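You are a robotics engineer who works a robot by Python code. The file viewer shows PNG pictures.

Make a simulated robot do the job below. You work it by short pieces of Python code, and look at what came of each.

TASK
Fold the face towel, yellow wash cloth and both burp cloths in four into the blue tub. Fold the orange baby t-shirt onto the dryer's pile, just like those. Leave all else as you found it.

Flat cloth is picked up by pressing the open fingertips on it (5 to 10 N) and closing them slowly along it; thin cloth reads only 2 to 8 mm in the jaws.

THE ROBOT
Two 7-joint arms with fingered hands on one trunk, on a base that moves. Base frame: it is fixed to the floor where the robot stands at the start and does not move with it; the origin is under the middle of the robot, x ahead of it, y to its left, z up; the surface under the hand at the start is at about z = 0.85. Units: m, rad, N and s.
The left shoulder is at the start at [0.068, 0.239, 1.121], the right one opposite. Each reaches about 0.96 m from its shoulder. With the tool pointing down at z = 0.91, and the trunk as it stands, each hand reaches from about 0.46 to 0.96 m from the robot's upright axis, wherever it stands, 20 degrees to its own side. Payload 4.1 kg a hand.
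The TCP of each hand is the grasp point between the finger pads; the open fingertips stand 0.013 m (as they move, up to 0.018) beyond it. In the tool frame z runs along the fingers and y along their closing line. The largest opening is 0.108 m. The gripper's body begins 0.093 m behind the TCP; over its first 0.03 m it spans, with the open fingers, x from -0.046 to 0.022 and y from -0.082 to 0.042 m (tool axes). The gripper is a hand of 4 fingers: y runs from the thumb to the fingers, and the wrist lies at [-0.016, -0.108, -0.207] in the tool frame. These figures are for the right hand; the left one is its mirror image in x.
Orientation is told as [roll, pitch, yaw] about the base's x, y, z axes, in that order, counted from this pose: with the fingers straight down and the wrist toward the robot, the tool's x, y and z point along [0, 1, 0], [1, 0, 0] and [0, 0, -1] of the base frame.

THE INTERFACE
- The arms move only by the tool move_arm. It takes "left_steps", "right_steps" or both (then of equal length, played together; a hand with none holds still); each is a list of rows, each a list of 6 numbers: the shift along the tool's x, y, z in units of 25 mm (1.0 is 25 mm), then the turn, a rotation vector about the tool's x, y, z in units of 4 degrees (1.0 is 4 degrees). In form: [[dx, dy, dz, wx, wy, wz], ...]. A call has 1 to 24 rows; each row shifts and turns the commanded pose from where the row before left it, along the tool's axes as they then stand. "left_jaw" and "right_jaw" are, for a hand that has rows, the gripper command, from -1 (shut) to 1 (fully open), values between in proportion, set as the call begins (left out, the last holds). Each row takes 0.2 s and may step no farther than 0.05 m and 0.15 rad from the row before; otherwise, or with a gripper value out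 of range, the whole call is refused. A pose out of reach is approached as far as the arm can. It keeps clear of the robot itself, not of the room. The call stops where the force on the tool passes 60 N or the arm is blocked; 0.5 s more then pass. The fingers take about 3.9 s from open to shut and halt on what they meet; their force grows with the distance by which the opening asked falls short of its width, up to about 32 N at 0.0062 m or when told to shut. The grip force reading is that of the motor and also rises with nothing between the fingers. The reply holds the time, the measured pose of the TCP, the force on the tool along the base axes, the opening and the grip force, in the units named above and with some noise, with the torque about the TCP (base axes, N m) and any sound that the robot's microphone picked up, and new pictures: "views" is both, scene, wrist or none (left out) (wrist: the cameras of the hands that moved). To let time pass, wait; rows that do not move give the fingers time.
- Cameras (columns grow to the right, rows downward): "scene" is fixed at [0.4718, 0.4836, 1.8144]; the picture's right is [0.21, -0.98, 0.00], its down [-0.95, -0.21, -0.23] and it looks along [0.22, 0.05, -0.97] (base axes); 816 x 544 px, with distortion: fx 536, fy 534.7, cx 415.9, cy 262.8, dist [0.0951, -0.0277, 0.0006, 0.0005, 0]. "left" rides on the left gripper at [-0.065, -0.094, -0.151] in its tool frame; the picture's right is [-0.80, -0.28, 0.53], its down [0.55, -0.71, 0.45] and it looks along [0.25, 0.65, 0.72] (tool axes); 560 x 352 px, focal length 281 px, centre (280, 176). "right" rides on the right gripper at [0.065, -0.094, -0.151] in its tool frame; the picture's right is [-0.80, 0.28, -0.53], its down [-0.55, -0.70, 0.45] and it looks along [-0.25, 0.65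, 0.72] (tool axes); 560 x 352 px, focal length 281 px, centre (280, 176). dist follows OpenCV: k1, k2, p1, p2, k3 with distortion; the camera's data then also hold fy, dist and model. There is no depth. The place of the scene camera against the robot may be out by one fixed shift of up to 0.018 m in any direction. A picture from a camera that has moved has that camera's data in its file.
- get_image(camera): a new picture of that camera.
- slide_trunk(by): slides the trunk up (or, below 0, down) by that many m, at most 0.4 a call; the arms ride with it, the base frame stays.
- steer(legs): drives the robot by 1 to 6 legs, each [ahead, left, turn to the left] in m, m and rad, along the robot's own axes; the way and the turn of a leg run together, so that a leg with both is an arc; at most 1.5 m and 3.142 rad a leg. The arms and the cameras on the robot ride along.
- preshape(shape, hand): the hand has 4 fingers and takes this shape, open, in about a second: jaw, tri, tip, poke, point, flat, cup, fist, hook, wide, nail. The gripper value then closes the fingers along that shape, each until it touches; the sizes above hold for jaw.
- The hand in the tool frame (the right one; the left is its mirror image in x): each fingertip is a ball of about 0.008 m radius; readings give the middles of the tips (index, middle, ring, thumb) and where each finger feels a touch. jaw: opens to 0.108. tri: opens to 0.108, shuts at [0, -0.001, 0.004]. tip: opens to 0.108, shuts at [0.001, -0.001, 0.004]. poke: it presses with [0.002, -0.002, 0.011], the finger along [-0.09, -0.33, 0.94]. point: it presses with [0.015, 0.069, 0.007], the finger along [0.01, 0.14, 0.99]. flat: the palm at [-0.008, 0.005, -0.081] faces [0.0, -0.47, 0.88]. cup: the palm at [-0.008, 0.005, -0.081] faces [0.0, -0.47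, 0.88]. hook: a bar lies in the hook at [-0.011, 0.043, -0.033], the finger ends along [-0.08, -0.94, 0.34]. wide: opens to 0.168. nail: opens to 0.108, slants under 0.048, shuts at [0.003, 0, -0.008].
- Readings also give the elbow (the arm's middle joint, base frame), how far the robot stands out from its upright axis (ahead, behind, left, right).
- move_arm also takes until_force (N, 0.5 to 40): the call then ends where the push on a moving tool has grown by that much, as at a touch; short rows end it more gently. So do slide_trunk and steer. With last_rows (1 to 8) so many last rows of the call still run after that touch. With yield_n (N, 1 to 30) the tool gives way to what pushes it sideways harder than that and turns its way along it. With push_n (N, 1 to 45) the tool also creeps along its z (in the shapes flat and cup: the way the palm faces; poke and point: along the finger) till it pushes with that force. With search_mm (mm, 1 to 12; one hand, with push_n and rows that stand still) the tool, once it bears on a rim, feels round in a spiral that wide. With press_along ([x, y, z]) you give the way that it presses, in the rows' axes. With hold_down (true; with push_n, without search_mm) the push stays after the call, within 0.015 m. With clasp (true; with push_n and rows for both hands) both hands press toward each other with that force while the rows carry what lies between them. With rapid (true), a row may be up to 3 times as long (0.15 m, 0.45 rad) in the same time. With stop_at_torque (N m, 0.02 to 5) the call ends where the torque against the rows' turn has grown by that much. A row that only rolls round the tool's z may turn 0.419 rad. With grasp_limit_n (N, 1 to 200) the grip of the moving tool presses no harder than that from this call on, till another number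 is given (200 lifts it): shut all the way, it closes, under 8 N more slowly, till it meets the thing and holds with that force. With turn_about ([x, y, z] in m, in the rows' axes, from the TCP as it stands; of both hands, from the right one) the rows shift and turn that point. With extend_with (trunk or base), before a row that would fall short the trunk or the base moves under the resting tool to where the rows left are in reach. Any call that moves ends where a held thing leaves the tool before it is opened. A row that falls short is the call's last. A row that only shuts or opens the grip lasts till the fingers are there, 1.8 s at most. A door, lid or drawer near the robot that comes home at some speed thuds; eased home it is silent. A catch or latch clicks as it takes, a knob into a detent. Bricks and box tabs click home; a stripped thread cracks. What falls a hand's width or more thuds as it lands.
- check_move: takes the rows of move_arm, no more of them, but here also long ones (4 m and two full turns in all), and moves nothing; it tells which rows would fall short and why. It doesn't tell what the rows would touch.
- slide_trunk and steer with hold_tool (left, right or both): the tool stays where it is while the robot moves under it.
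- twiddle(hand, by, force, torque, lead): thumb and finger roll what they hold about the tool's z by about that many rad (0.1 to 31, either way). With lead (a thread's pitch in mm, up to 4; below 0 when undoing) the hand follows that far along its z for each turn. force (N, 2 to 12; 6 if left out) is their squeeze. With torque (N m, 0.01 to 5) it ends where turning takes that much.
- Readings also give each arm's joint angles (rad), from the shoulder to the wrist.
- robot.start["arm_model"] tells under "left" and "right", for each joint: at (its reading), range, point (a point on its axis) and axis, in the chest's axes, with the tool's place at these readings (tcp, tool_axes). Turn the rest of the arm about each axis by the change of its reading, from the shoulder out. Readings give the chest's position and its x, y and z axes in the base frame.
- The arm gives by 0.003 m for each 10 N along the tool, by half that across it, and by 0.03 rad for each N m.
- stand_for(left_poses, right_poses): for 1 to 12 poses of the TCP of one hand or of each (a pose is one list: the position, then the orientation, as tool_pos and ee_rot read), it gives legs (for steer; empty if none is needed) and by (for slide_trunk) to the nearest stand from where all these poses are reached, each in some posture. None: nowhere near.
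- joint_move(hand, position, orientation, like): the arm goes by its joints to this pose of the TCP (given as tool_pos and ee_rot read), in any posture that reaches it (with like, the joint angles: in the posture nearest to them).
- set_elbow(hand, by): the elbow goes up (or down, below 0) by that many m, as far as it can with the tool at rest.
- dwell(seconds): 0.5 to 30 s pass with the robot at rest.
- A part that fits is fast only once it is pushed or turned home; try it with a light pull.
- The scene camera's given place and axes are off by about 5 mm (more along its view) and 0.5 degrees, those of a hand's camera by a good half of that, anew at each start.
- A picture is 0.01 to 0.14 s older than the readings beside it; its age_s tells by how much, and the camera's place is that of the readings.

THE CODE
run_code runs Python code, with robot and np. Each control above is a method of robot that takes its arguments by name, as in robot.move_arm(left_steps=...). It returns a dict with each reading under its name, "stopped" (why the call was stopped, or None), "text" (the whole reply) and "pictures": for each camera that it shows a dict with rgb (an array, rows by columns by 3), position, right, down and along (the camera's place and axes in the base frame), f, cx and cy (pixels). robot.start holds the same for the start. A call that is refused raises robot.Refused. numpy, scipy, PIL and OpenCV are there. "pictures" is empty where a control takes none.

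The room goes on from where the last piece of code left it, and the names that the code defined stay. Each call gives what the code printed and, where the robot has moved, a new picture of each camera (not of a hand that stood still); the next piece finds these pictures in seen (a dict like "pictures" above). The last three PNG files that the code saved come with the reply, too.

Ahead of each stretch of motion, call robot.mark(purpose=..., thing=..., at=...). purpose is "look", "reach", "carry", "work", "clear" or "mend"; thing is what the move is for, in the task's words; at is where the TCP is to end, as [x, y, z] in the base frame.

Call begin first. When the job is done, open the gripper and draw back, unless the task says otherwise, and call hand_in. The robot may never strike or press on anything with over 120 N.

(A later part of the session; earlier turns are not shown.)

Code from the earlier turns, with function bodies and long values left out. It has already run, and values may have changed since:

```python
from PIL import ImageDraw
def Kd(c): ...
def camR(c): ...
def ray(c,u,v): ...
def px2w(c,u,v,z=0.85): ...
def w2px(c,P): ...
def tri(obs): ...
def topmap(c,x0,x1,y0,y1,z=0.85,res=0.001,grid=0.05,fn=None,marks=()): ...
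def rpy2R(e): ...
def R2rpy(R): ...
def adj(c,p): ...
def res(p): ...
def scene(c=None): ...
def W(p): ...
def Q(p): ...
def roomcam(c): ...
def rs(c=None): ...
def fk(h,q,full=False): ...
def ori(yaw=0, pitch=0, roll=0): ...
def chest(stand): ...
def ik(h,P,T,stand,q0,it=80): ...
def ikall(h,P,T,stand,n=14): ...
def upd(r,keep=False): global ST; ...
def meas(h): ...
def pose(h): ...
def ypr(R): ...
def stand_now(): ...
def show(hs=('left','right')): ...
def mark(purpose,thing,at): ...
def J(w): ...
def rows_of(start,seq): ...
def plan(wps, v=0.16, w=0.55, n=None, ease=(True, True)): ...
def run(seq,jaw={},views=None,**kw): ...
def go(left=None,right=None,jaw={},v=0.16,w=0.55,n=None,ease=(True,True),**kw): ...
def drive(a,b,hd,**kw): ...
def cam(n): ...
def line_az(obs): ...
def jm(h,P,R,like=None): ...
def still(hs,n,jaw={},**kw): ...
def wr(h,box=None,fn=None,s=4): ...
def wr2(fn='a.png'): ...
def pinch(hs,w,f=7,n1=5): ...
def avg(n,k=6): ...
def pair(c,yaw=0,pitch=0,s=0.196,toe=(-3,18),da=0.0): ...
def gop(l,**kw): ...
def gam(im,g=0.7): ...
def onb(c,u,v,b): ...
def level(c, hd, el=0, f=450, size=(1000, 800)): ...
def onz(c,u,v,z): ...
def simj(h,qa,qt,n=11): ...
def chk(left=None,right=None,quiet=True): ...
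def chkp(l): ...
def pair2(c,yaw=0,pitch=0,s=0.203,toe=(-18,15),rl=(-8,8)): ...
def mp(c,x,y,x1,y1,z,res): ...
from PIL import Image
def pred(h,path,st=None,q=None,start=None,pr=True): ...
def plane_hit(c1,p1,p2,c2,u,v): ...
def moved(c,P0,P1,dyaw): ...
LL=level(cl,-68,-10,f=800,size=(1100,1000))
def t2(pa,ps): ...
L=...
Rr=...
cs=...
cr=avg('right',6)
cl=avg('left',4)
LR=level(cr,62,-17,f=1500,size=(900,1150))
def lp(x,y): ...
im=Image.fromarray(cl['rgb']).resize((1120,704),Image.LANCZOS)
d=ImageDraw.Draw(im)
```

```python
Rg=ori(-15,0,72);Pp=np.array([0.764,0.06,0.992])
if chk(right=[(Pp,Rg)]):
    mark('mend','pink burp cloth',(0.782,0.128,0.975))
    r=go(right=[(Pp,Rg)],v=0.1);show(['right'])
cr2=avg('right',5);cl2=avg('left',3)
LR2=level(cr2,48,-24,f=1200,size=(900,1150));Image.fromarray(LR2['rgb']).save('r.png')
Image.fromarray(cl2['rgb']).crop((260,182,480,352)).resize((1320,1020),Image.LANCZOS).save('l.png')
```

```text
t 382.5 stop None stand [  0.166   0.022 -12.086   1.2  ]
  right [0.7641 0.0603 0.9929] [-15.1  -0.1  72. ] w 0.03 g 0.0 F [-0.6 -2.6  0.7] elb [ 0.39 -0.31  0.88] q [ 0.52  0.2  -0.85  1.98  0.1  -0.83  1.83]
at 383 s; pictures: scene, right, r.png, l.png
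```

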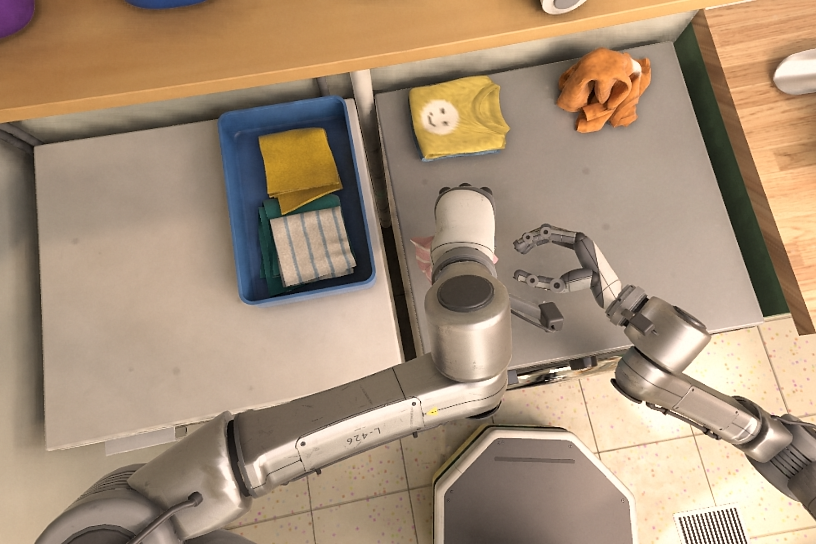

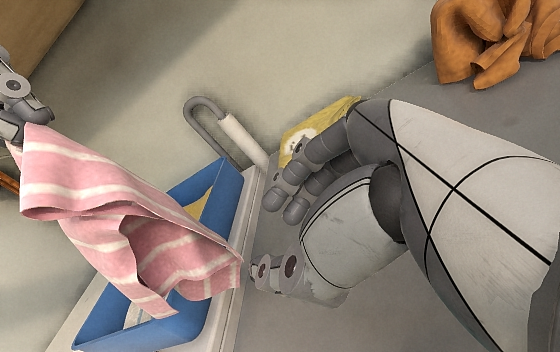

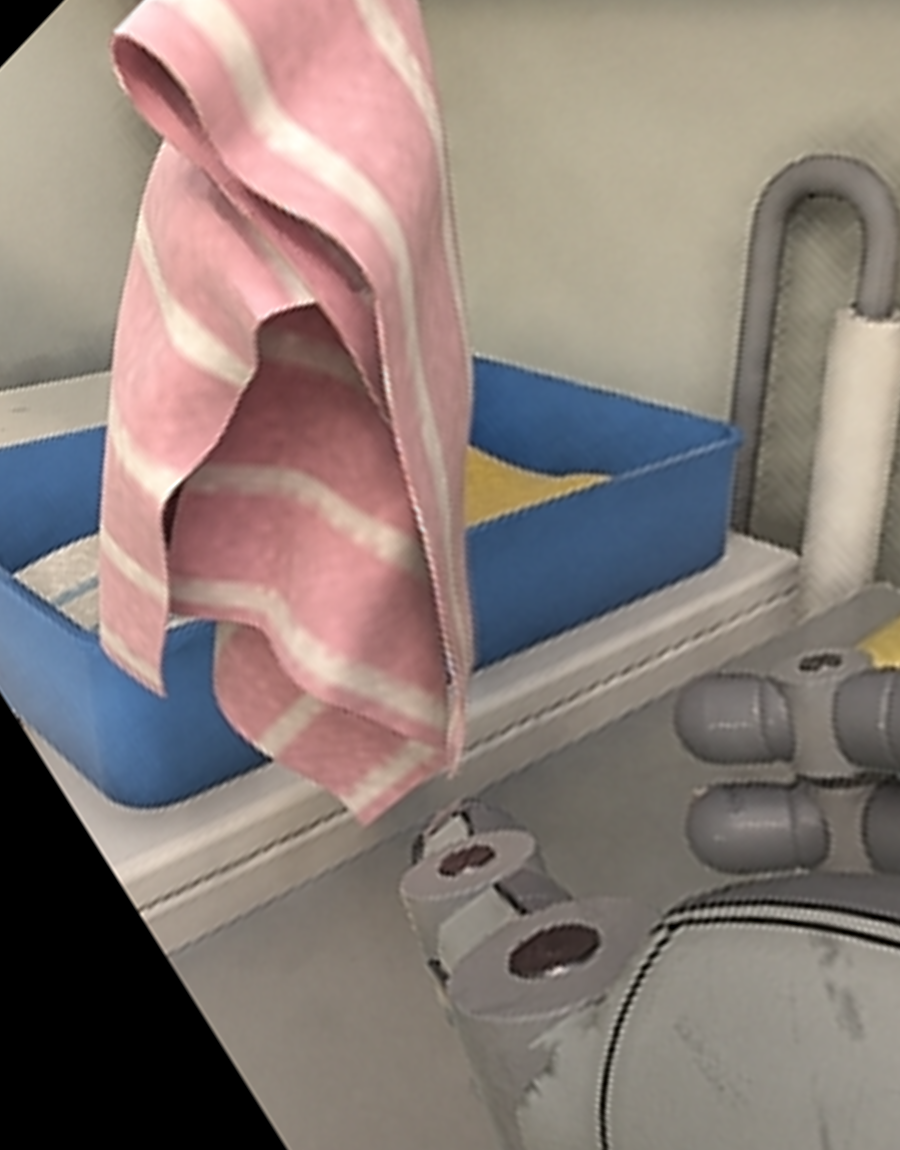

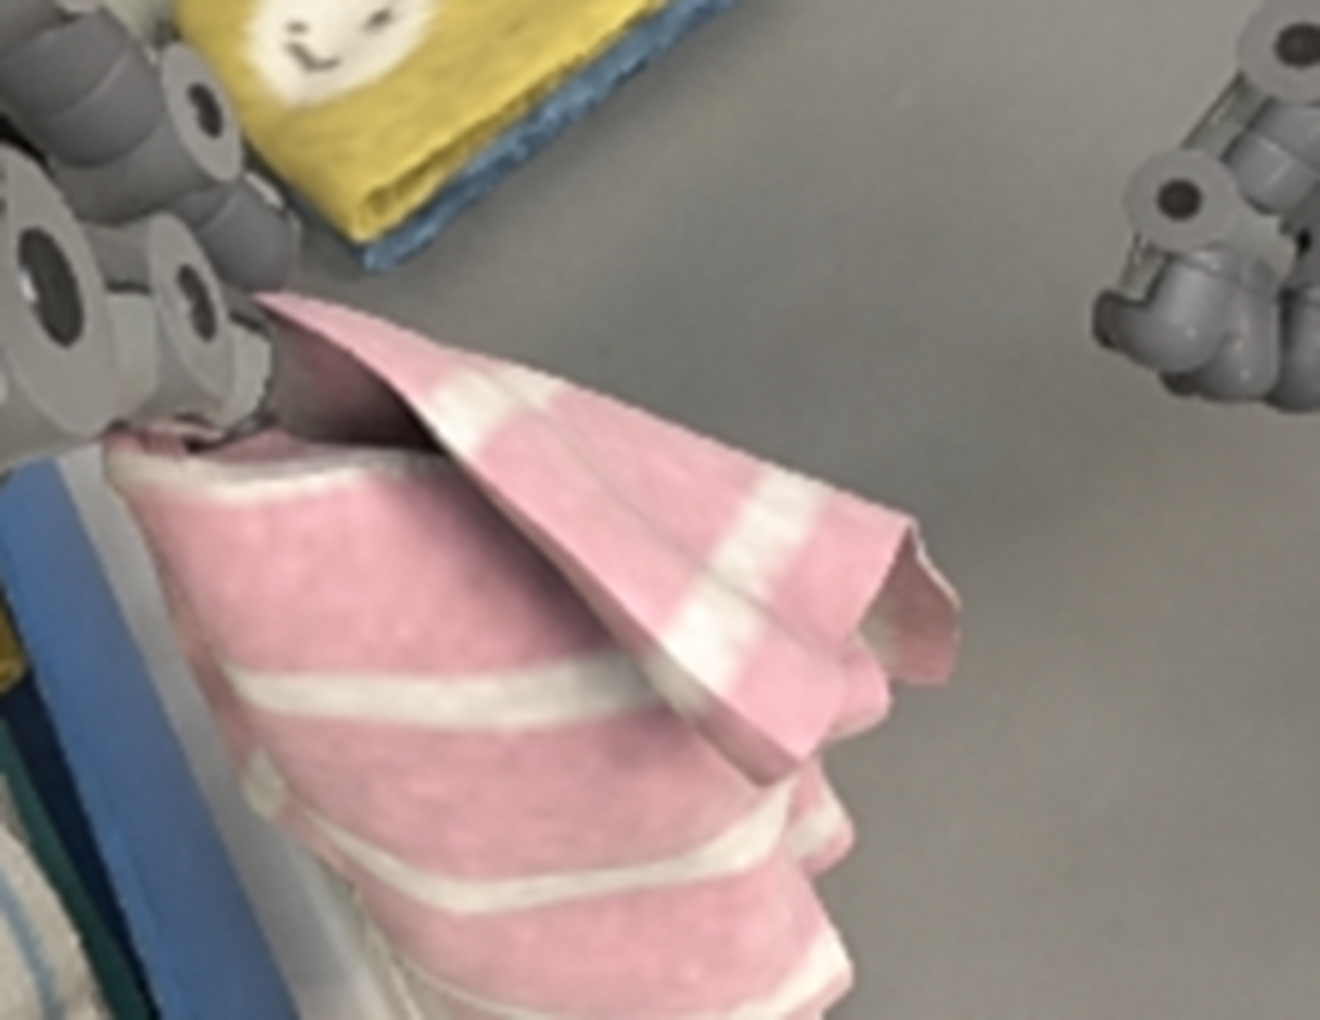

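```python
def lp2(x,y): return (260+x/6,182+y/6)
print('corner',tri([(LR2,451,776),(cl2,*lp2(947,680))]),tri([(LR2,451,776),(LR,388,882)]),tri([(LR2,451,776),(LR,395,862)]))
print('tip',tri([(LR2,365,824),(LR,360,937)]))
print('c2',tri([(LR2,163,693),(LR,145,757)]))
print('inner kink',tri([(LR2,272,612),(LR,250,690)]),tri([(LR2,305,690),(LR,265,760)]))
print('inner s2',tri([(LR2,300,483),(LR,280,565)]))
print('edge',tri([(LR2,447,680),(cl2,*lp2(960,600))]),tri([(LR2,447,680),(LR,385,785)]))
print('short corner',tri([(LR2,258,325),(LR,193,412)]))
print('bulge',tri([(LR2,470,670),(LR,456,745)]))
```

```text
corner (array([0.7802, 0.1219, 0.9632]), [0.0028963028585246037, 0.0028963028585248566]) (array([0.7852, 0.1241, 0.9593]), [0.001621174983745175, 0.001621174983744926]) (array([0.7858, 0.1239, 0.9617]), [0.0005793833117602814, 0.0005793833117603823])
tip (array([0.8003, 0.174 , 0.9146]), [0.0004234158969699467, 0.00042341589697007673])
c2 (array([0.7476, 0.1738, 0.9747]), [0.00020434084685477834, 0.0002043408468547935])
inner kink (array([0.7695, 0.1632, 0.9906]), [0.00014162222902337383, 0.00014162222902314633]) (array([0.7662, 0.1472, 0.9801]), [0.0006603250109781562, 0.0006603250109782129])
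inner s2 (array([0.7764, 0.1601, 1.0193]), [0.0004472946857257354, 0.000447294685726018])
edge (array([0.7743, 0.1133, 0.9924]), [0.0005757458189613188, 0.0005757458189615517]) (array([0.7854, 0.1255, 0.9815]), [0.0018187417815511873, 0.001818741781551054])
short corner (array([0.7481, 0.1284, 1.0611]), [0.00037620632445254396, 0.000376206324452639])
bulge (array([0.8088, 0.1417, 0.9744]), [0.0033163007967728655, 0.0033163007967728416])
at 383 s; pictures: none, as the robot has not moved
```

```python
def match(c1,p1,c2,poly):
    best=None;poly=np.array(poly,float)
    for a_,b_ in zip(poly[:-1],poly[1:]):
        for s in np.linspace(0,1,30):
            q=a_+(b_-a_)*s;P,e=tri([(c1,*p1),(c2,*q)])
            if best is None or e[0]<best[1]: best=(P,e[0],q)
    return np.round(best[0],4),round(best[1],4),np.round(best[2])
st2=[(290,640),(320,672),(380,700),(442,718)]
for p in ((270,745),(310,772),(350,792),(385,808)): print('inner stripe',match(LR,p,LR2,st2))
edge=[(375,300),(385,410),(415,510),(435,610),(447,680),(447,740),(451,776)]
for p in ((290,420),(310,530),(340,615),(368,710),(385,785),(395,850)): print('outer edge',match(LR,p,LR2,edge))
```

```text
inner stripe (array([0.7658, 0.1421, 0.9862]), 0.0, array([318., 670.]))
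inner stripe (array([0.7708, 0.1324, 0.9828]), 0.0, array([368., 694.]))
inner stripe (array([0.769 , 0.108 , 0.9888]), 0.0, array([442., 718.]))
inner stripe (array([0.7851, 0.1262, 0.9742]), 0.0002, array([442., 718.]))
outer edge (array([0.762 , 0.1154, 1.0611]), 0.0001, array([377., 323.]))
outer edge (array([0.7654, 0.1156, 1.04  ]), 0.0001, array([395., 444.]))
outer edge (array([0.7715, 0.1166, 1.0219]), 0.0, array([420., 534.]))
outer edge (array([0.7786, 0.12  , 0.9998]), 0.0001, array([438., 627.]))
outer edge (array([0.7835, 0.1228, 0.9811]), 0.0, array([447., 699.]))
outer edge (array([0.7873, 0.1264, 0.9635]), 0.0001, array([449., 759.]))
at 383 s; pictures: none, as the robot has not moved
```

```python
e2=[(163,693),(163,600),(163,510),(215,440),(255,375)]
for p in ((143,700),(135,620),(132,570),(170,530),(200,470)): print('end edge',match(LR,p,LR2,e2))
s1=[(160,680),(102,632)]
for p in ((135,735),(120,718),(108,700)): print('stripe0',match(LR,p,LR2,s1))
s1=[(160,595),(102,545)]
for p in ((133,655),(120,640),(108,622)): print('stripe1',match(LR,p,LR2,s1))
s2=[(170,597),(220,597),(265,603),(290,640)]
for p in ((165,665),(200,675),(240,683)): print('inner',match(LR,p,LR2,s2))
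s3=[(180,482),(240,478),(300,483)]
for p in ((185,555),(230,555),(270,562)): print('inner2',match(LR,p,LR2,s3))
```

```text
end edge (array([0.7468, 0.1697, 0.9902]), 0.0001, array([163., 635.]))
end edge (array([0.7435, 0.1595, 1.0126]), 0.0, array([163., 553.]))
end edge (array([0.741 , 0.1506, 1.0261]), 0.0001, array([168., 503.]))
end edge (array([0.7495, 0.1513, 1.0332]), 0.0001, array([204., 454.]))
end edge (array([0.7527, 0.14  , 1.0476]), 0.0001, array([248., 386.]))
stripe0 (array([0.7476, 0.1807, 0.9776]), 0.0, array([146., 668.]))
stripe0 (array([0.7456, 0.1853, 0.9806]), 0.0, array([126., 652.]))
stripe0 (array([0.7463, 0.1977, 0.9806]), 0.0, array([102., 632.]))
stripe1 (array([0.7446, 0.167 , 1.0021]), 0.0, array([154., 590.]))
stripe1 (array([0.743 , 0.1709, 1.0046]), 0.0, array([136., 574.]))
stripe1 (array([0.7428, 0.1793, 1.0062]), 0.0, array([114., 555.]))
inner (array([0.7499, 0.1615, 1.0007]), 0.0, array([192., 597.]))
inner (array([0.7467, 0.1278, 1.0103]), 0.0, array([272., 613.]))
inner (array([0.7755, 0.1866, 0.9833]), 0.0, array([239., 599.]))
inner2 (array([0.7526, 0.152 , 1.0274]), 0.0, array([219., 479.]))
inner2 (array([0.7533, 0.1266, 1.0335]), 0.0003, array([300., 483.]))
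inner2 (array([0.7711, 0.1525, 1.0227]), 0.0005, array([300., 483.]))
at 383 s; pictures: none, as the robot has not moved
```

```python
Rg=ori(-22,0,80);Pg=np.array([0.741,0.186,0.992])
path=[((0.738,0.095,0.997),Rg),((0.738,0.15,0.995),Rg),(Pg,Rg)]
pred('right',path)
if chk(right=path):
    mark('mend','pink burp cloth',Pg)
    r=go(right=path,jaw={'right':0.02},v=0.09);show(['right'])
a=wr('right',(130,130,350,350));b=wr('left',(260,132,480,352))
im=Image.new('RGB',(1760,880));im.paste(a,(0,0));im.paste(b,(880,0));im.save('a.png')
```

```text
right [ 0.32  0.02 -0.86  1.97 -0.21 -0.78  1.9 ] 0.0 elb [ 0.33 -0.23  0.84] wr [ 0.56 -0.06  1.02]
right [ 0.31 -0.11 -0.9   1.86 -0.31 -0.76  1.91] 0.0 elb [ 0.33 -0.18  0.84] wr [ 0.56 -0.    1.02]
right [ 0.31 -0.2  -0.92  1.76 -0.38 -0.73  1.93] 0.0002 elb [ 0.33 -0.15  0.85] wr [0.56 0.03 1.01]
t 385.1 stop None stand [  0.166   0.022 -12.086   1.2  ]
  right [0.7401 0.1865 0.992 ] [-22.1  -0.1  80.2] w 0.0183 g 0.1 F [ 0.8 -1.1 -1.4] elb [ 0.38 -0.21  0.87] q [ 0.5  -0.04 -1.06  1.74 -0.48 -0.78  2.31]
at 385 s; pictures: scene, right, a.png
```

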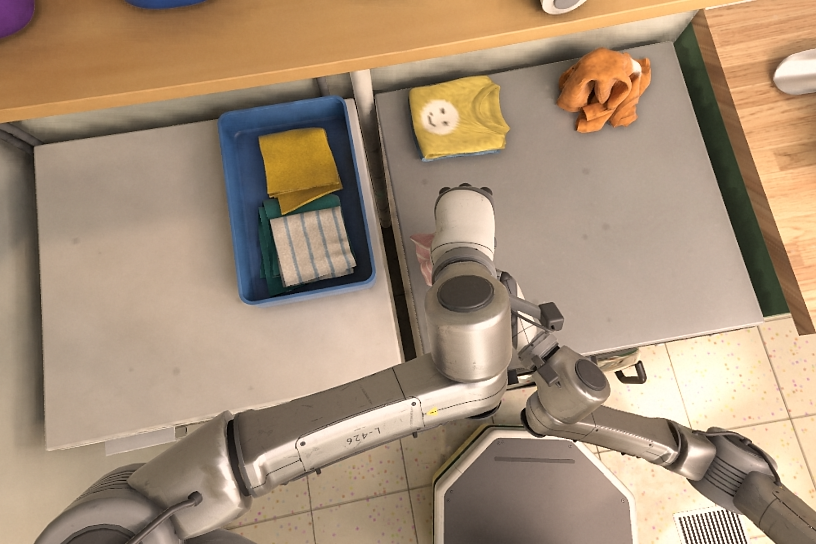

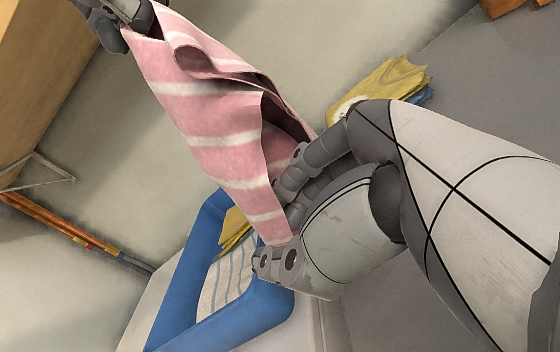

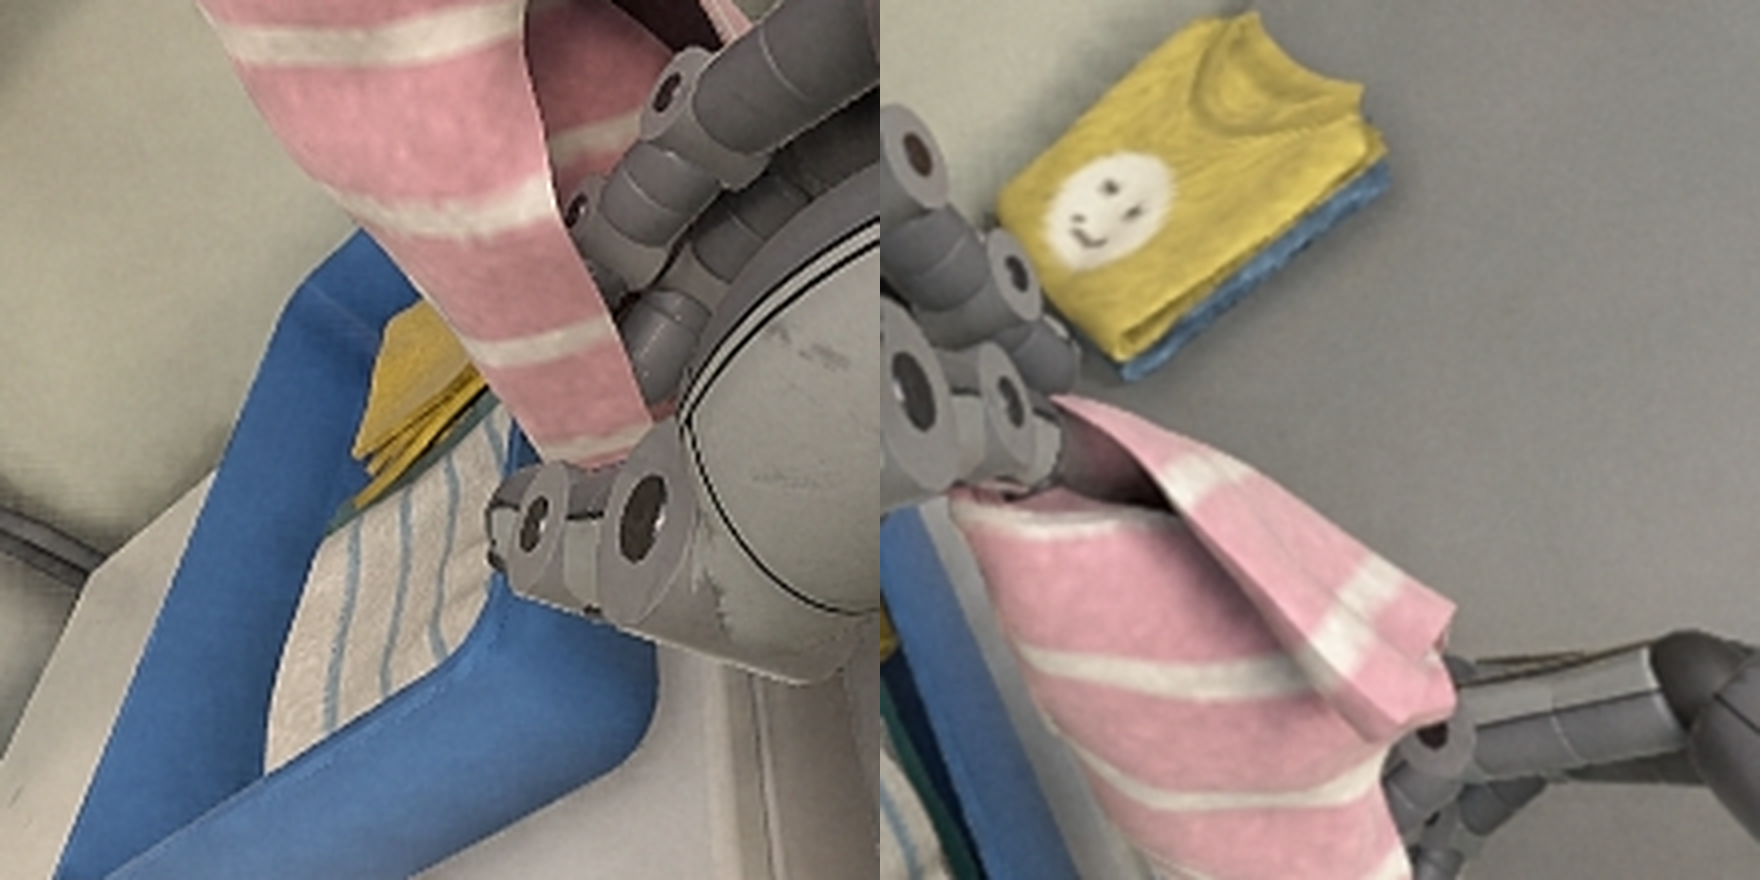

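```python
r=still(['right'],2,jaw={'right':0});show(['right'])
Rr=[((0.75,0.11,1.02),ori(-12,0,64)),((0.77,0.04,1.085),ori(5,3,38)),((0.775,0.005,1.155),ori(18,6,16)),((0.775,-0.01,1.20),ori(22,8,8))]
L=[((0.79,0.18,1.14),ori(-14,8,-6)),((0.785,0.185,1.125),ori(-16,5,-18)),((0.78,0.145,1.10),ori(-18,2,-34)),((0.775,0.09,1.085),ori(-18,0,-48))]
pred('left',L);pred('right',Rr)
print([round(float(np.linalg.norm(np.subtract(a[0],b[0]))),3) for a,b in zip(L,Rr)])
if chk(left=L,right=Rr):
    mark('mend','pink burp cloth',Rr[-1][0])
    r=go(left=L,right=Rr,v=0.14,w=0.6);show()
    Image.fromarray(cam('right')['rgb']).resize((1120,704),Image.LANCZOS).save('r.png')
```

```text
t 386.7 stop None stand [  0.166   0.022 -12.086   1.2  ]
  right [0.7402 0.1862 0.992 ] [-22.1  -0.2  80.2] w 0.0 g 32.2 F [ 0.6 -0.9 -1.4] elb [ 0.38 -0.21  0.87] q [ 0.5  -0.04 -1.06  1.74 -0.48 -0.78  2.31]
left [ 1.41  1.63 -1.23  2.41  1.1  -1.05  1.32] 0.0 elb [0.5  0.55 1.32] wr [0.67 0.25 1.33]
left [ 1.34  1.71 -1.24  2.36  1.27 -0.78  1.22] 0.0 elb [0.47 0.56 1.31] wr [0.69 0.3  1.31]
left [ 1.26  1.66 -1.26  2.31  1.4  -0.53  1.21] 0.0001 elb [0.49 0.56 1.3 ] wr [0.71 0.3  1.26]
left [ 1.16  1.55 -1.26  2.29  1.32 -0.35  1.39] 0.0001 elb [0.52 0.55 1.27] wr [0.72 0.28 1.21]
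right [ 0.8   0.3  -1.06  2.02  0.12 -1.    2.08] 0.0 elb [ 0.47 -0.33  0.95] wr [ 0.6  -0.06  1.1 ]
right [ 1.25  0.6  -1.08  2.05  0.82 -1.04  1.67] 0.0001 elb [ 0.54 -0.41  1.14] wr [ 0.67 -0.11  1.23]
right [ 1.54  0.69 -1.11  2.    1.13 -1.15  1.29] 0.0 elb [ 0.55 -0.41  1.26] wr [ 0.68 -0.1   1.34]
right [ 1.65  0.72 -1.1   1.99  1.2  -1.2   1.17] 0.0002 elb [ 0.54 -0.41  1.3 ] wr [ 0.67 -0.1   1.39]
[0.145, 0.151, 0.15, 0.152]
t 390.4 stop None stand [  0.166   0.022 -12.086   1.2  ]
  left [0.7744 0.0894 1.0863] [-18.2  -0.3 -48. ] w 0.0 g 32.3 F [1.8 1.4 1.4] elb [0.51 0.55 1.28] q [ 1.19  1.57 -1.28  2.29  1.35 -0.34  1.36]
  right [ 0.7754 -0.0088  1.2001] [22.2  8.   7.5] w 0.0 g 31.7 F [-0.4 -1.  -3.2] elb [ 0.54 -0.41  1.31] q [ 1.66  0.71 -1.12  1.99  1.19 -1.19  1.18]
at 391 s; pictures: scene, right, left, r.png
```

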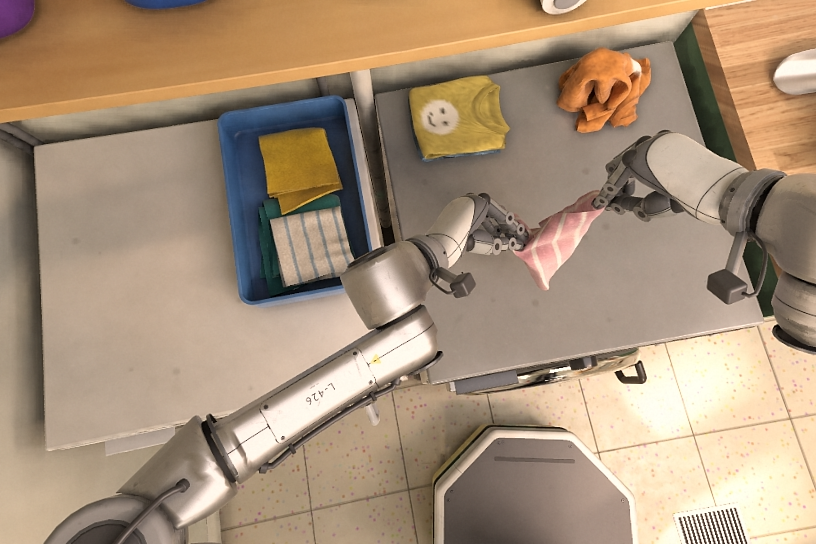

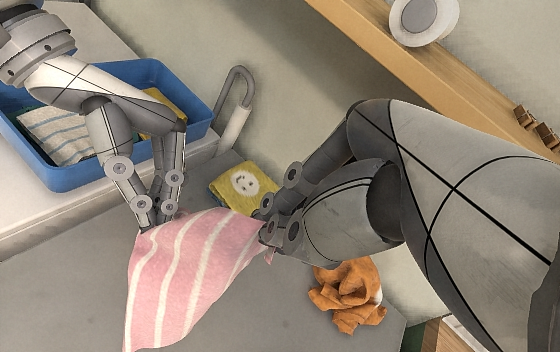

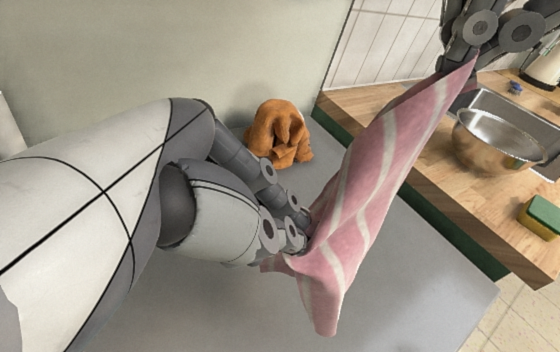

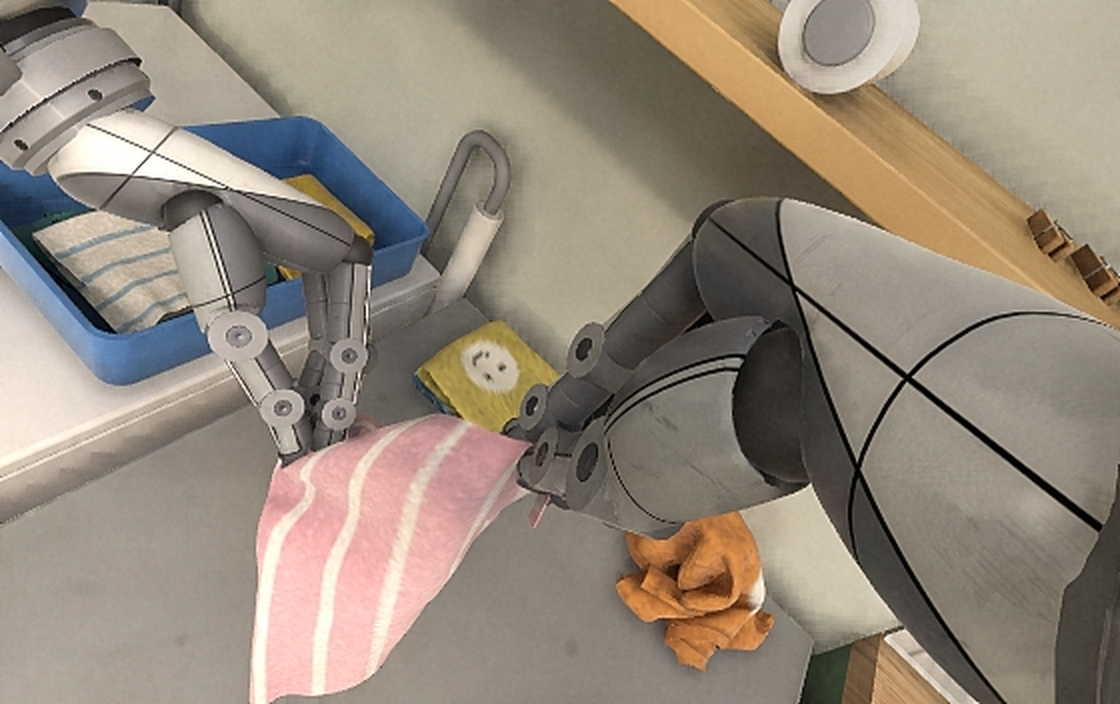

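```python
L=[((0.77,0.125,1.07),ori(-14,0,-54)),((0.755,0.15,1.02),ori(-10,0,-64))];Rr=[((0.775,-0.017,1.215),ori(22,8,8)),((0.775,-0.02,1.225),ori(22,8,8))]
pred('left',L)
if chk(left=L,right=Rr):
    mark('mend','pink burp cloth',L[-1][0])
    r=still(['left'],1,jaw={'left':0.03})
    r=go(left=L,right=Rr,v=0.1);r=upd(robot.dwell(seconds=1.0));show()
def look3(hd=-68,el=-10):
    global cl,cr,cs,LL
    cl=avg('left',3);cr=avg('right',3);cs=avg('scene',3)
    LL=level(cl,hd,el,f=800,size=(1100,1000));Image.fromarray(LL['rgb']).save('l.png')
    Image.fromarray(cr['rgb']).crop((60,152,310,352)).resize((1000,800),Image.LANCZOS).save('r.png')
    Image.fromarray(cs['rgb']).crop((500,170,660,320)).resize((960,900),Image.LANCZOS).save('s.png')
look3(-62)
```

```text
left [ 1.03  1.64 -1.26  2.3   1.21 -0.17  1.49] 0.0002 elb [0.49 0.57 1.27] wr [0.71 0.32 1.18]
left [ 0.38  1.55 -0.81  2.25  0.85 -0.03  1.72] 0.0001 elb [0.45 0.59 1.19] wr [0.68 0.36 1.1 ]
t 397.9 stop None stand [  0.166   0.022 -12.086   1.2  ]
  left [0.7553 0.1502 1.0206] [-10.2  -0.2 -63.9] w 0.0316 g 0.0 F [2.6 2.4 2.6] elb [0.44 0.59 1.2 ] q [ 0.4   1.57 -0.82  2.26  0.94 -0.02  1.65]
  right [ 0.7752 -0.0202  1.2248] [22.1  8.2  8.1] w 0.0 g 32.3 F [-1.8 -0.7 -1.6] elb [ 0.53 -0.42  1.32] q [ 1.7   0.75 -1.1   1.97  1.26 -1.19  1.14]
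at 399 s; pictures: scene, right, left, l.png, r.png, s.png
```

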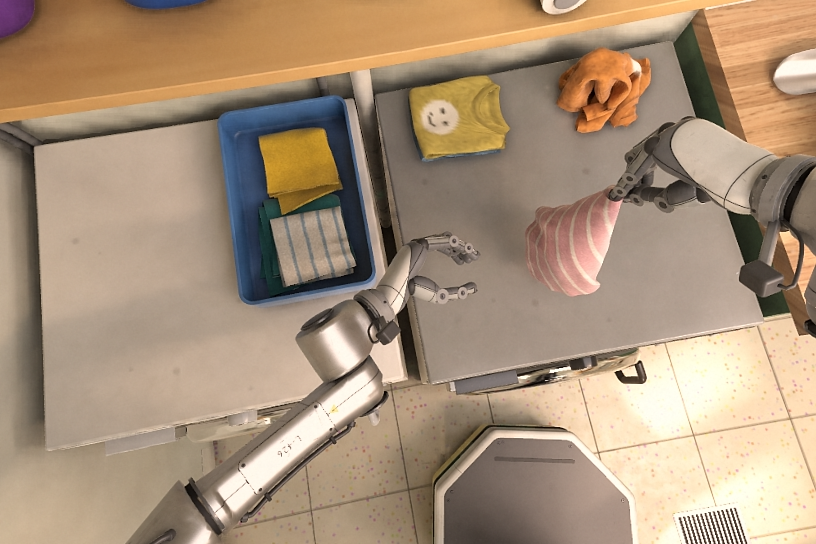

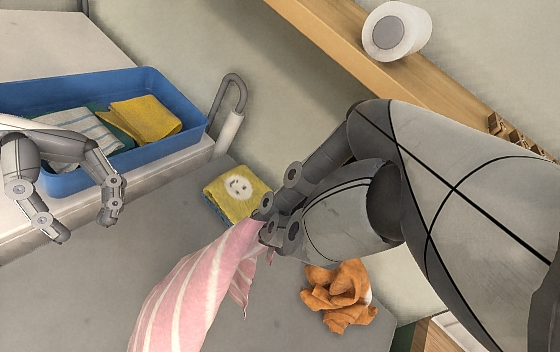

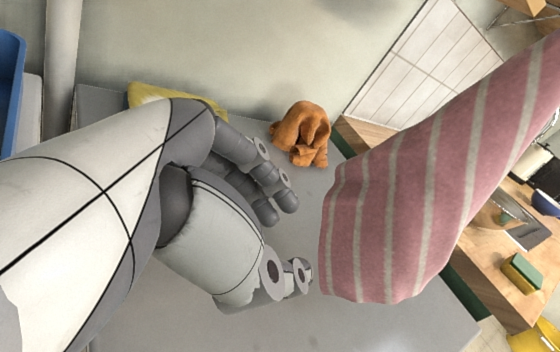

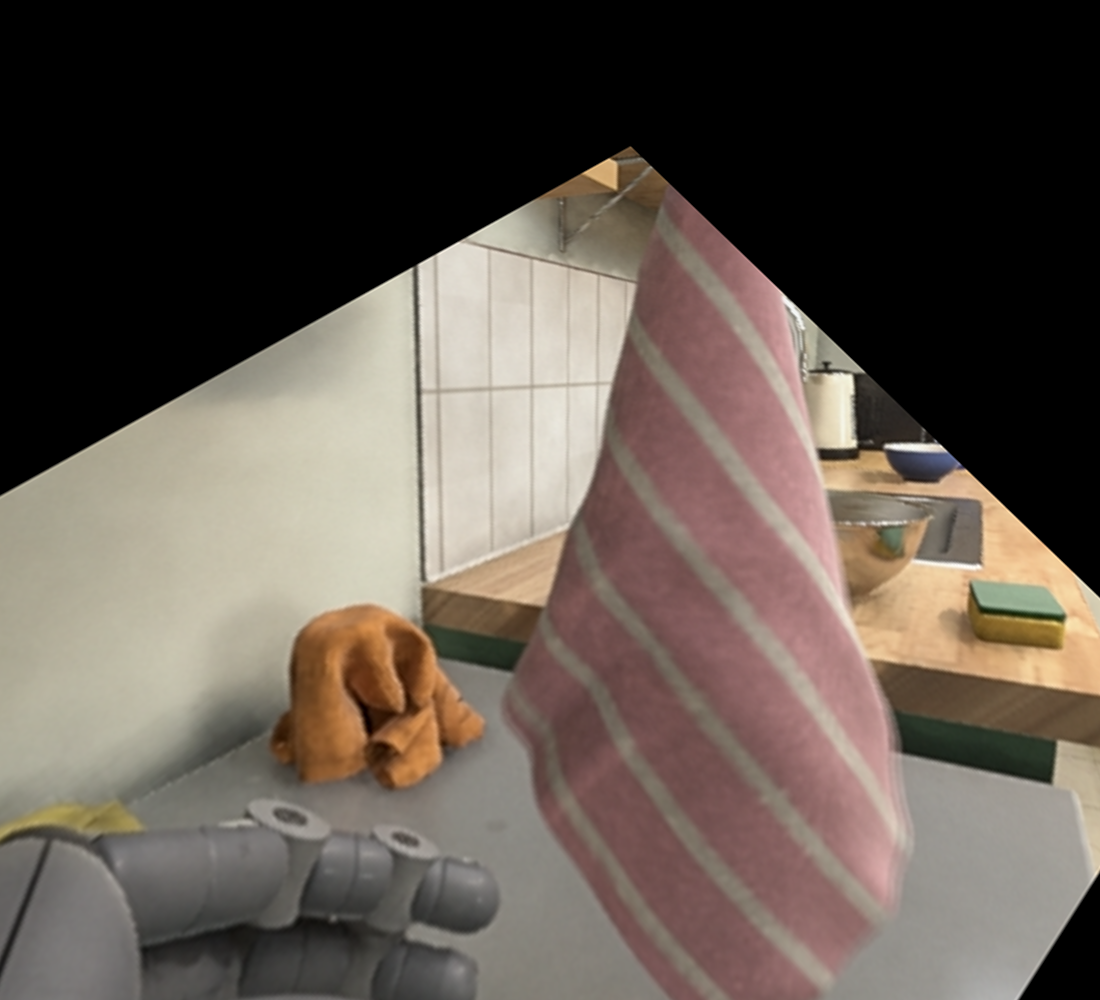

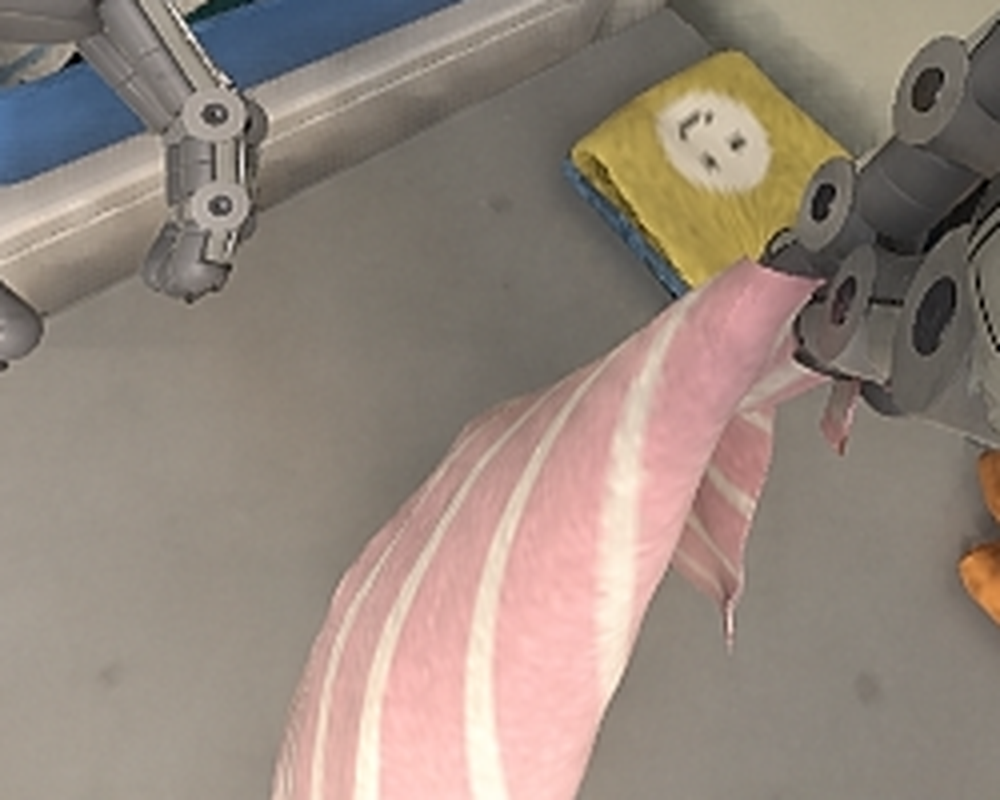

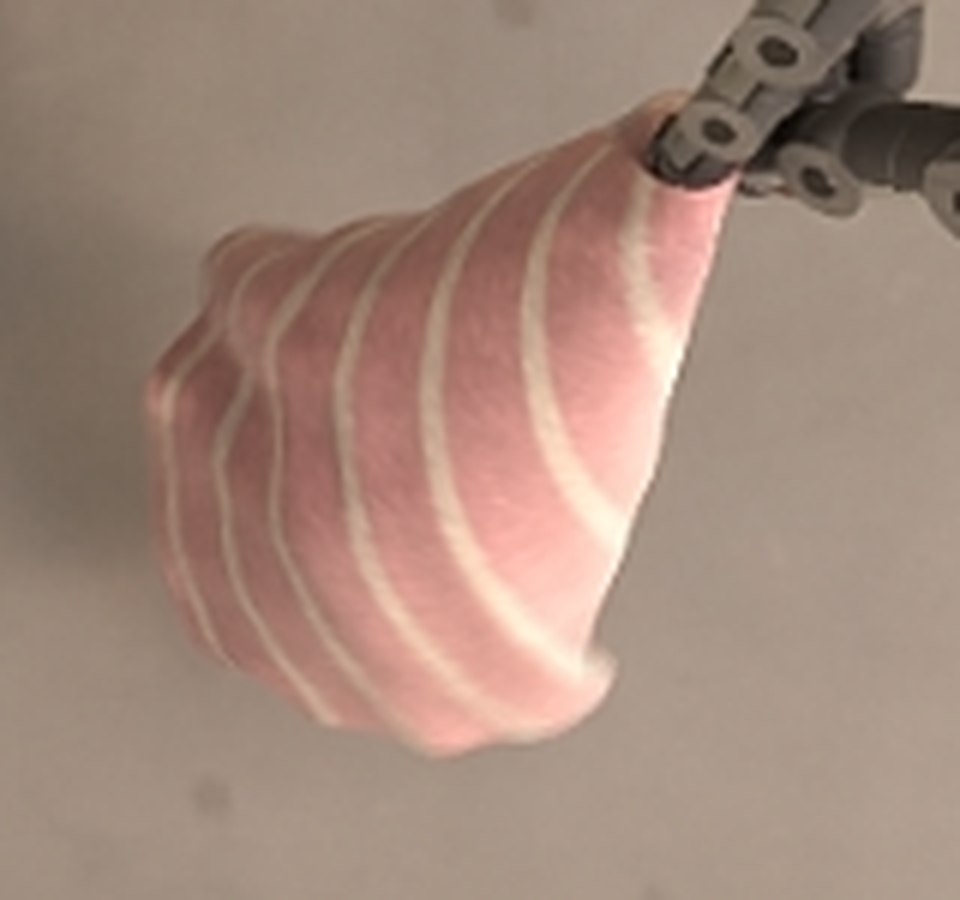

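```python
cr=avg('right',3);cl=avg('left',3);cs=avg('scene',3)
G=meas('right')[0]
for z in (0.97,0.99,1.01):
    P=px2w(cr,60+729/4,152+652/4,z);print(np.round(P,3),np.linalg.norm(P-G), np.round(px2w(cr,60+735/4,152+597/4,z+0.02),3),np.round(px2w(cr,60+680/4,152+560/4,z+0.0),3))
Image.fromarray(cr['rgb']).crop((100,172,320,352)).resize((1320,1080),Image.LANCZOS).save('r.png')
Image.fromarray(cs['rgb']).crop((500,170,660,320)).resize((960,900),Image.LANCZOS).save('s.png')
for y,p,ro in ((-30,8,8),(-60,8,8),(-70,0,0),(-90,0,0),(22,8,-25),(-20,8,-25),(-50,0,-25)):
    print(y,p,ro);pred('right',[((0.775,-0.02,1.225),ori(y,p,ro))])
```

```text
[ 0.843 -0.06   0.97 ] 0.26653663685528095 [ 0.848 -0.048  0.99 ] [ 0.852 -0.026  0.97 ]
[ 0.833 -0.058  0.99 ] 0.24478250984313746 [ 0.837 -0.047  1.01 ] [ 0.842 -0.026  0.99 ]
[ 0.824 -0.056  1.01 ] 0.22311918461103886 [ 0.827 -0.045  1.03 ] [ 0.832 -0.025  1.01 ]
-30 8 8
right [ 1.89  0.55 -1.25  1.92  1.2  -1.79  2.05] 0.0 elb [ 0.55 -0.32  1.37] wr [0.64 0.01 1.41]
-60 8 8
right [ 2.07  0.41 -1.41  1.69  1.48 -1.96  2.46] 0.0002 elb [ 0.55 -0.25  1.41] wr [0.67 0.07 1.41]
-70 0 0
right [ 2.14  0.34 -1.48  1.43  1.75 -1.96  2.42] 0.0002 elb [ 0.54 -0.21  1.43] wr [0.72 0.08 1.43]
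-90 0 0
right [ 2.27  0.23 -1.69  1.2   2.04 -1.96  2.58] 0.0002 elb [ 0.52 -0.16  1.45] wr [0.76 0.09 1.43]
22 8 -25
right [ 1.93  0.61 -1.34  1.98  1.09 -1.51  1.12] 0.0 elb [ 0.54 -0.34  1.38] wr [ 0.62 -0.    1.4 ]
-20 8 -25
right [ 2.07  0.35 -1.43  1.63  1.35 -1.93  1.59] 0.0001 elb [ 0.55 -0.23  1.4 ] wr [0.67 0.09 1.4 ]
-50 0 -25
right [ 2.24  0.18 -1.7   1.16  1.85 -1.96  1.73] 0.0002 elb [ 0.53 -0.14  1.43] wr [0.76 0.11 1.42]
at 400 s; pictures: r.png, s.png
```

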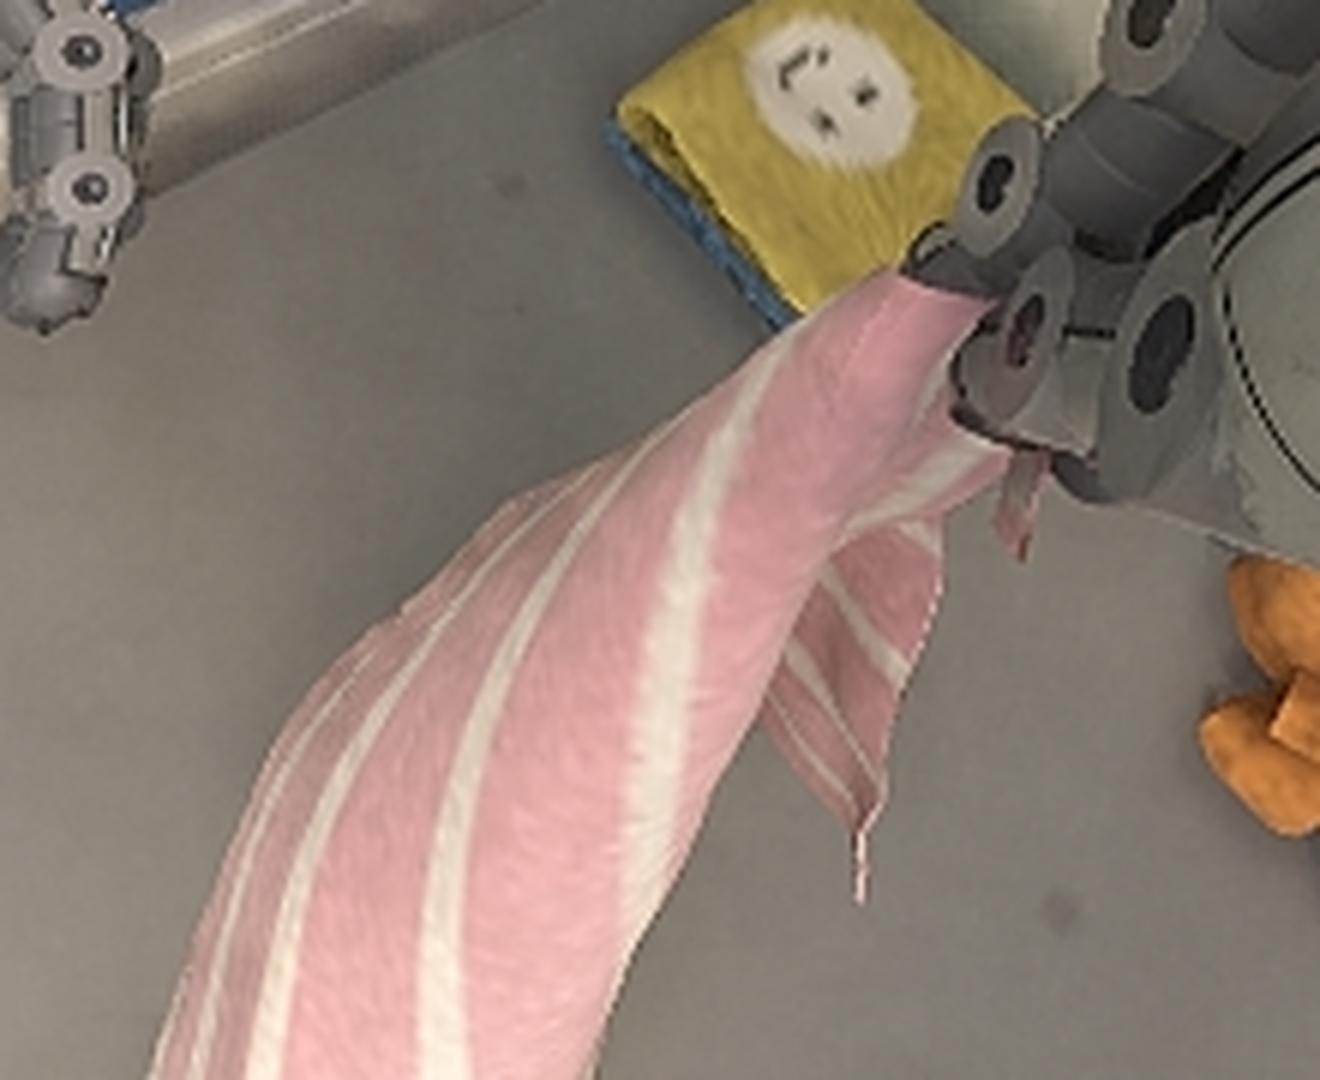

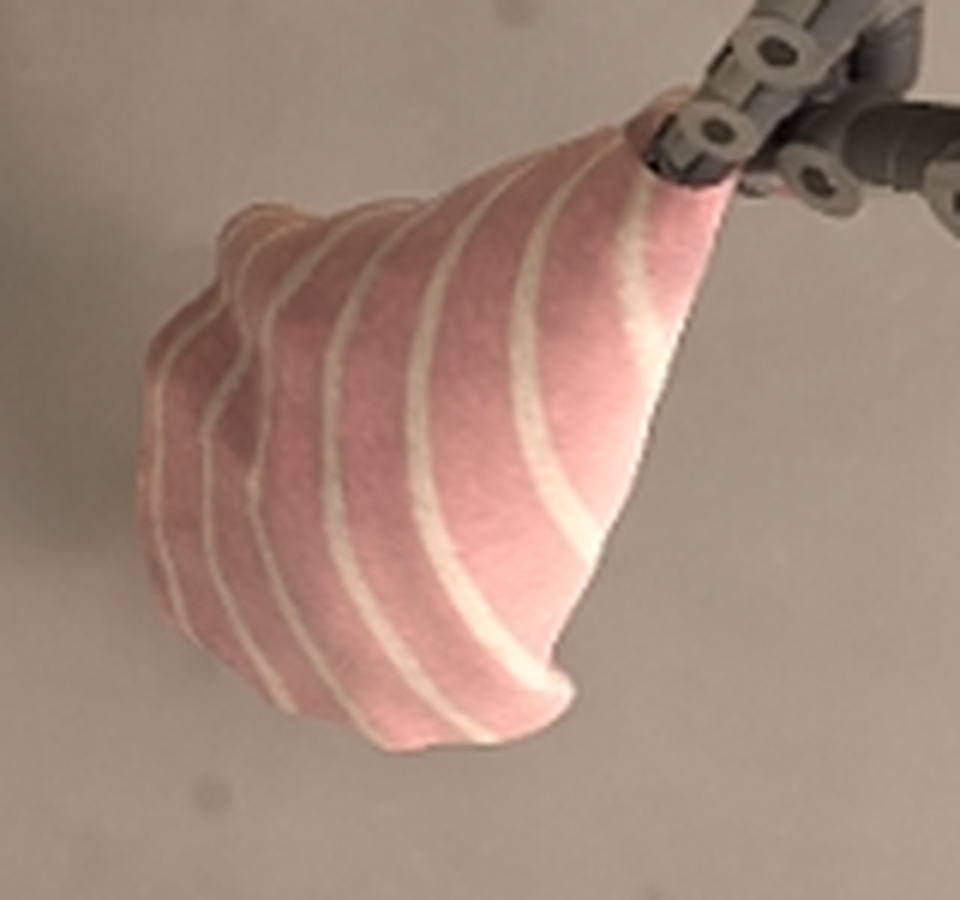

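```python
Rr=[((0.78,-0.02,1.23),ori(62,0,6)),((0.785,-0.02,1.235),ori(105,-12,4)),((0.79,-0.02,1.24),ori(148,-22,2))]
L=[((0.757,0.155,1.02),ori(-16,0,-64)),((0.76,0.16,1.02),ori(-23,0,-65)),((0.765,0.165,1.02),ori(-30,0,-66))]
pred('right',Rr);pred('left',L)
print(chk(left=L,right=Rr))
for P,R in Rr: print(np.round(P+R@np.array([-0.016,-0.108,-0.207]),3),np.round(P+R@np.array([0.065,-0.094,-0.151]),3))
```

```text
right [ 1.7   0.64 -0.96  1.58  1.85 -1.27  0.11] 0.0001 elb [ 0.55 -0.38  1.31] wr [ 0.76 -0.13  1.43]
right [ 1.82  0.37 -0.91  1.08  2.02 -1.76 -0.74] 0.0001 elb [ 0.58 -0.27  1.33] wr [ 0.83 -0.07  1.46]
right [ 1.95  0.28 -1.04  0.97  2.05 -1.96 -1.49] 0.0002 elb [ 0.57 -0.22  1.37] wr [ 0.82 -0.01  1.47]
left [ 0.89  1.63 -1.43  2.17  0.77  0.23  1.81] 0.0001 elb [0.48 0.58 1.25] wr [0.71 0.37 1.1 ]
left [ 1.08  1.59 -1.67  2.01  0.5   0.46  2.05] 0.0001 elb [0.5  0.56 1.25] wr [0.74 0.38 1.09]
left [ 1.17  1.54 -1.77  1.86  0.36  0.65  2.17] 0.0 elb [0.52 0.55 1.25] wr [0.77 0.39 1.09]
True
[ 0.762 -0.133  1.434] [ 0.693 -0.08   1.387]
[ 0.831 -0.073  1.458] [ 0.748 -0.092  1.406]
[ 0.822 -0.012  1.472] [ 0.784 -0.086  1.417]
at 400 s; pictures: scene
```

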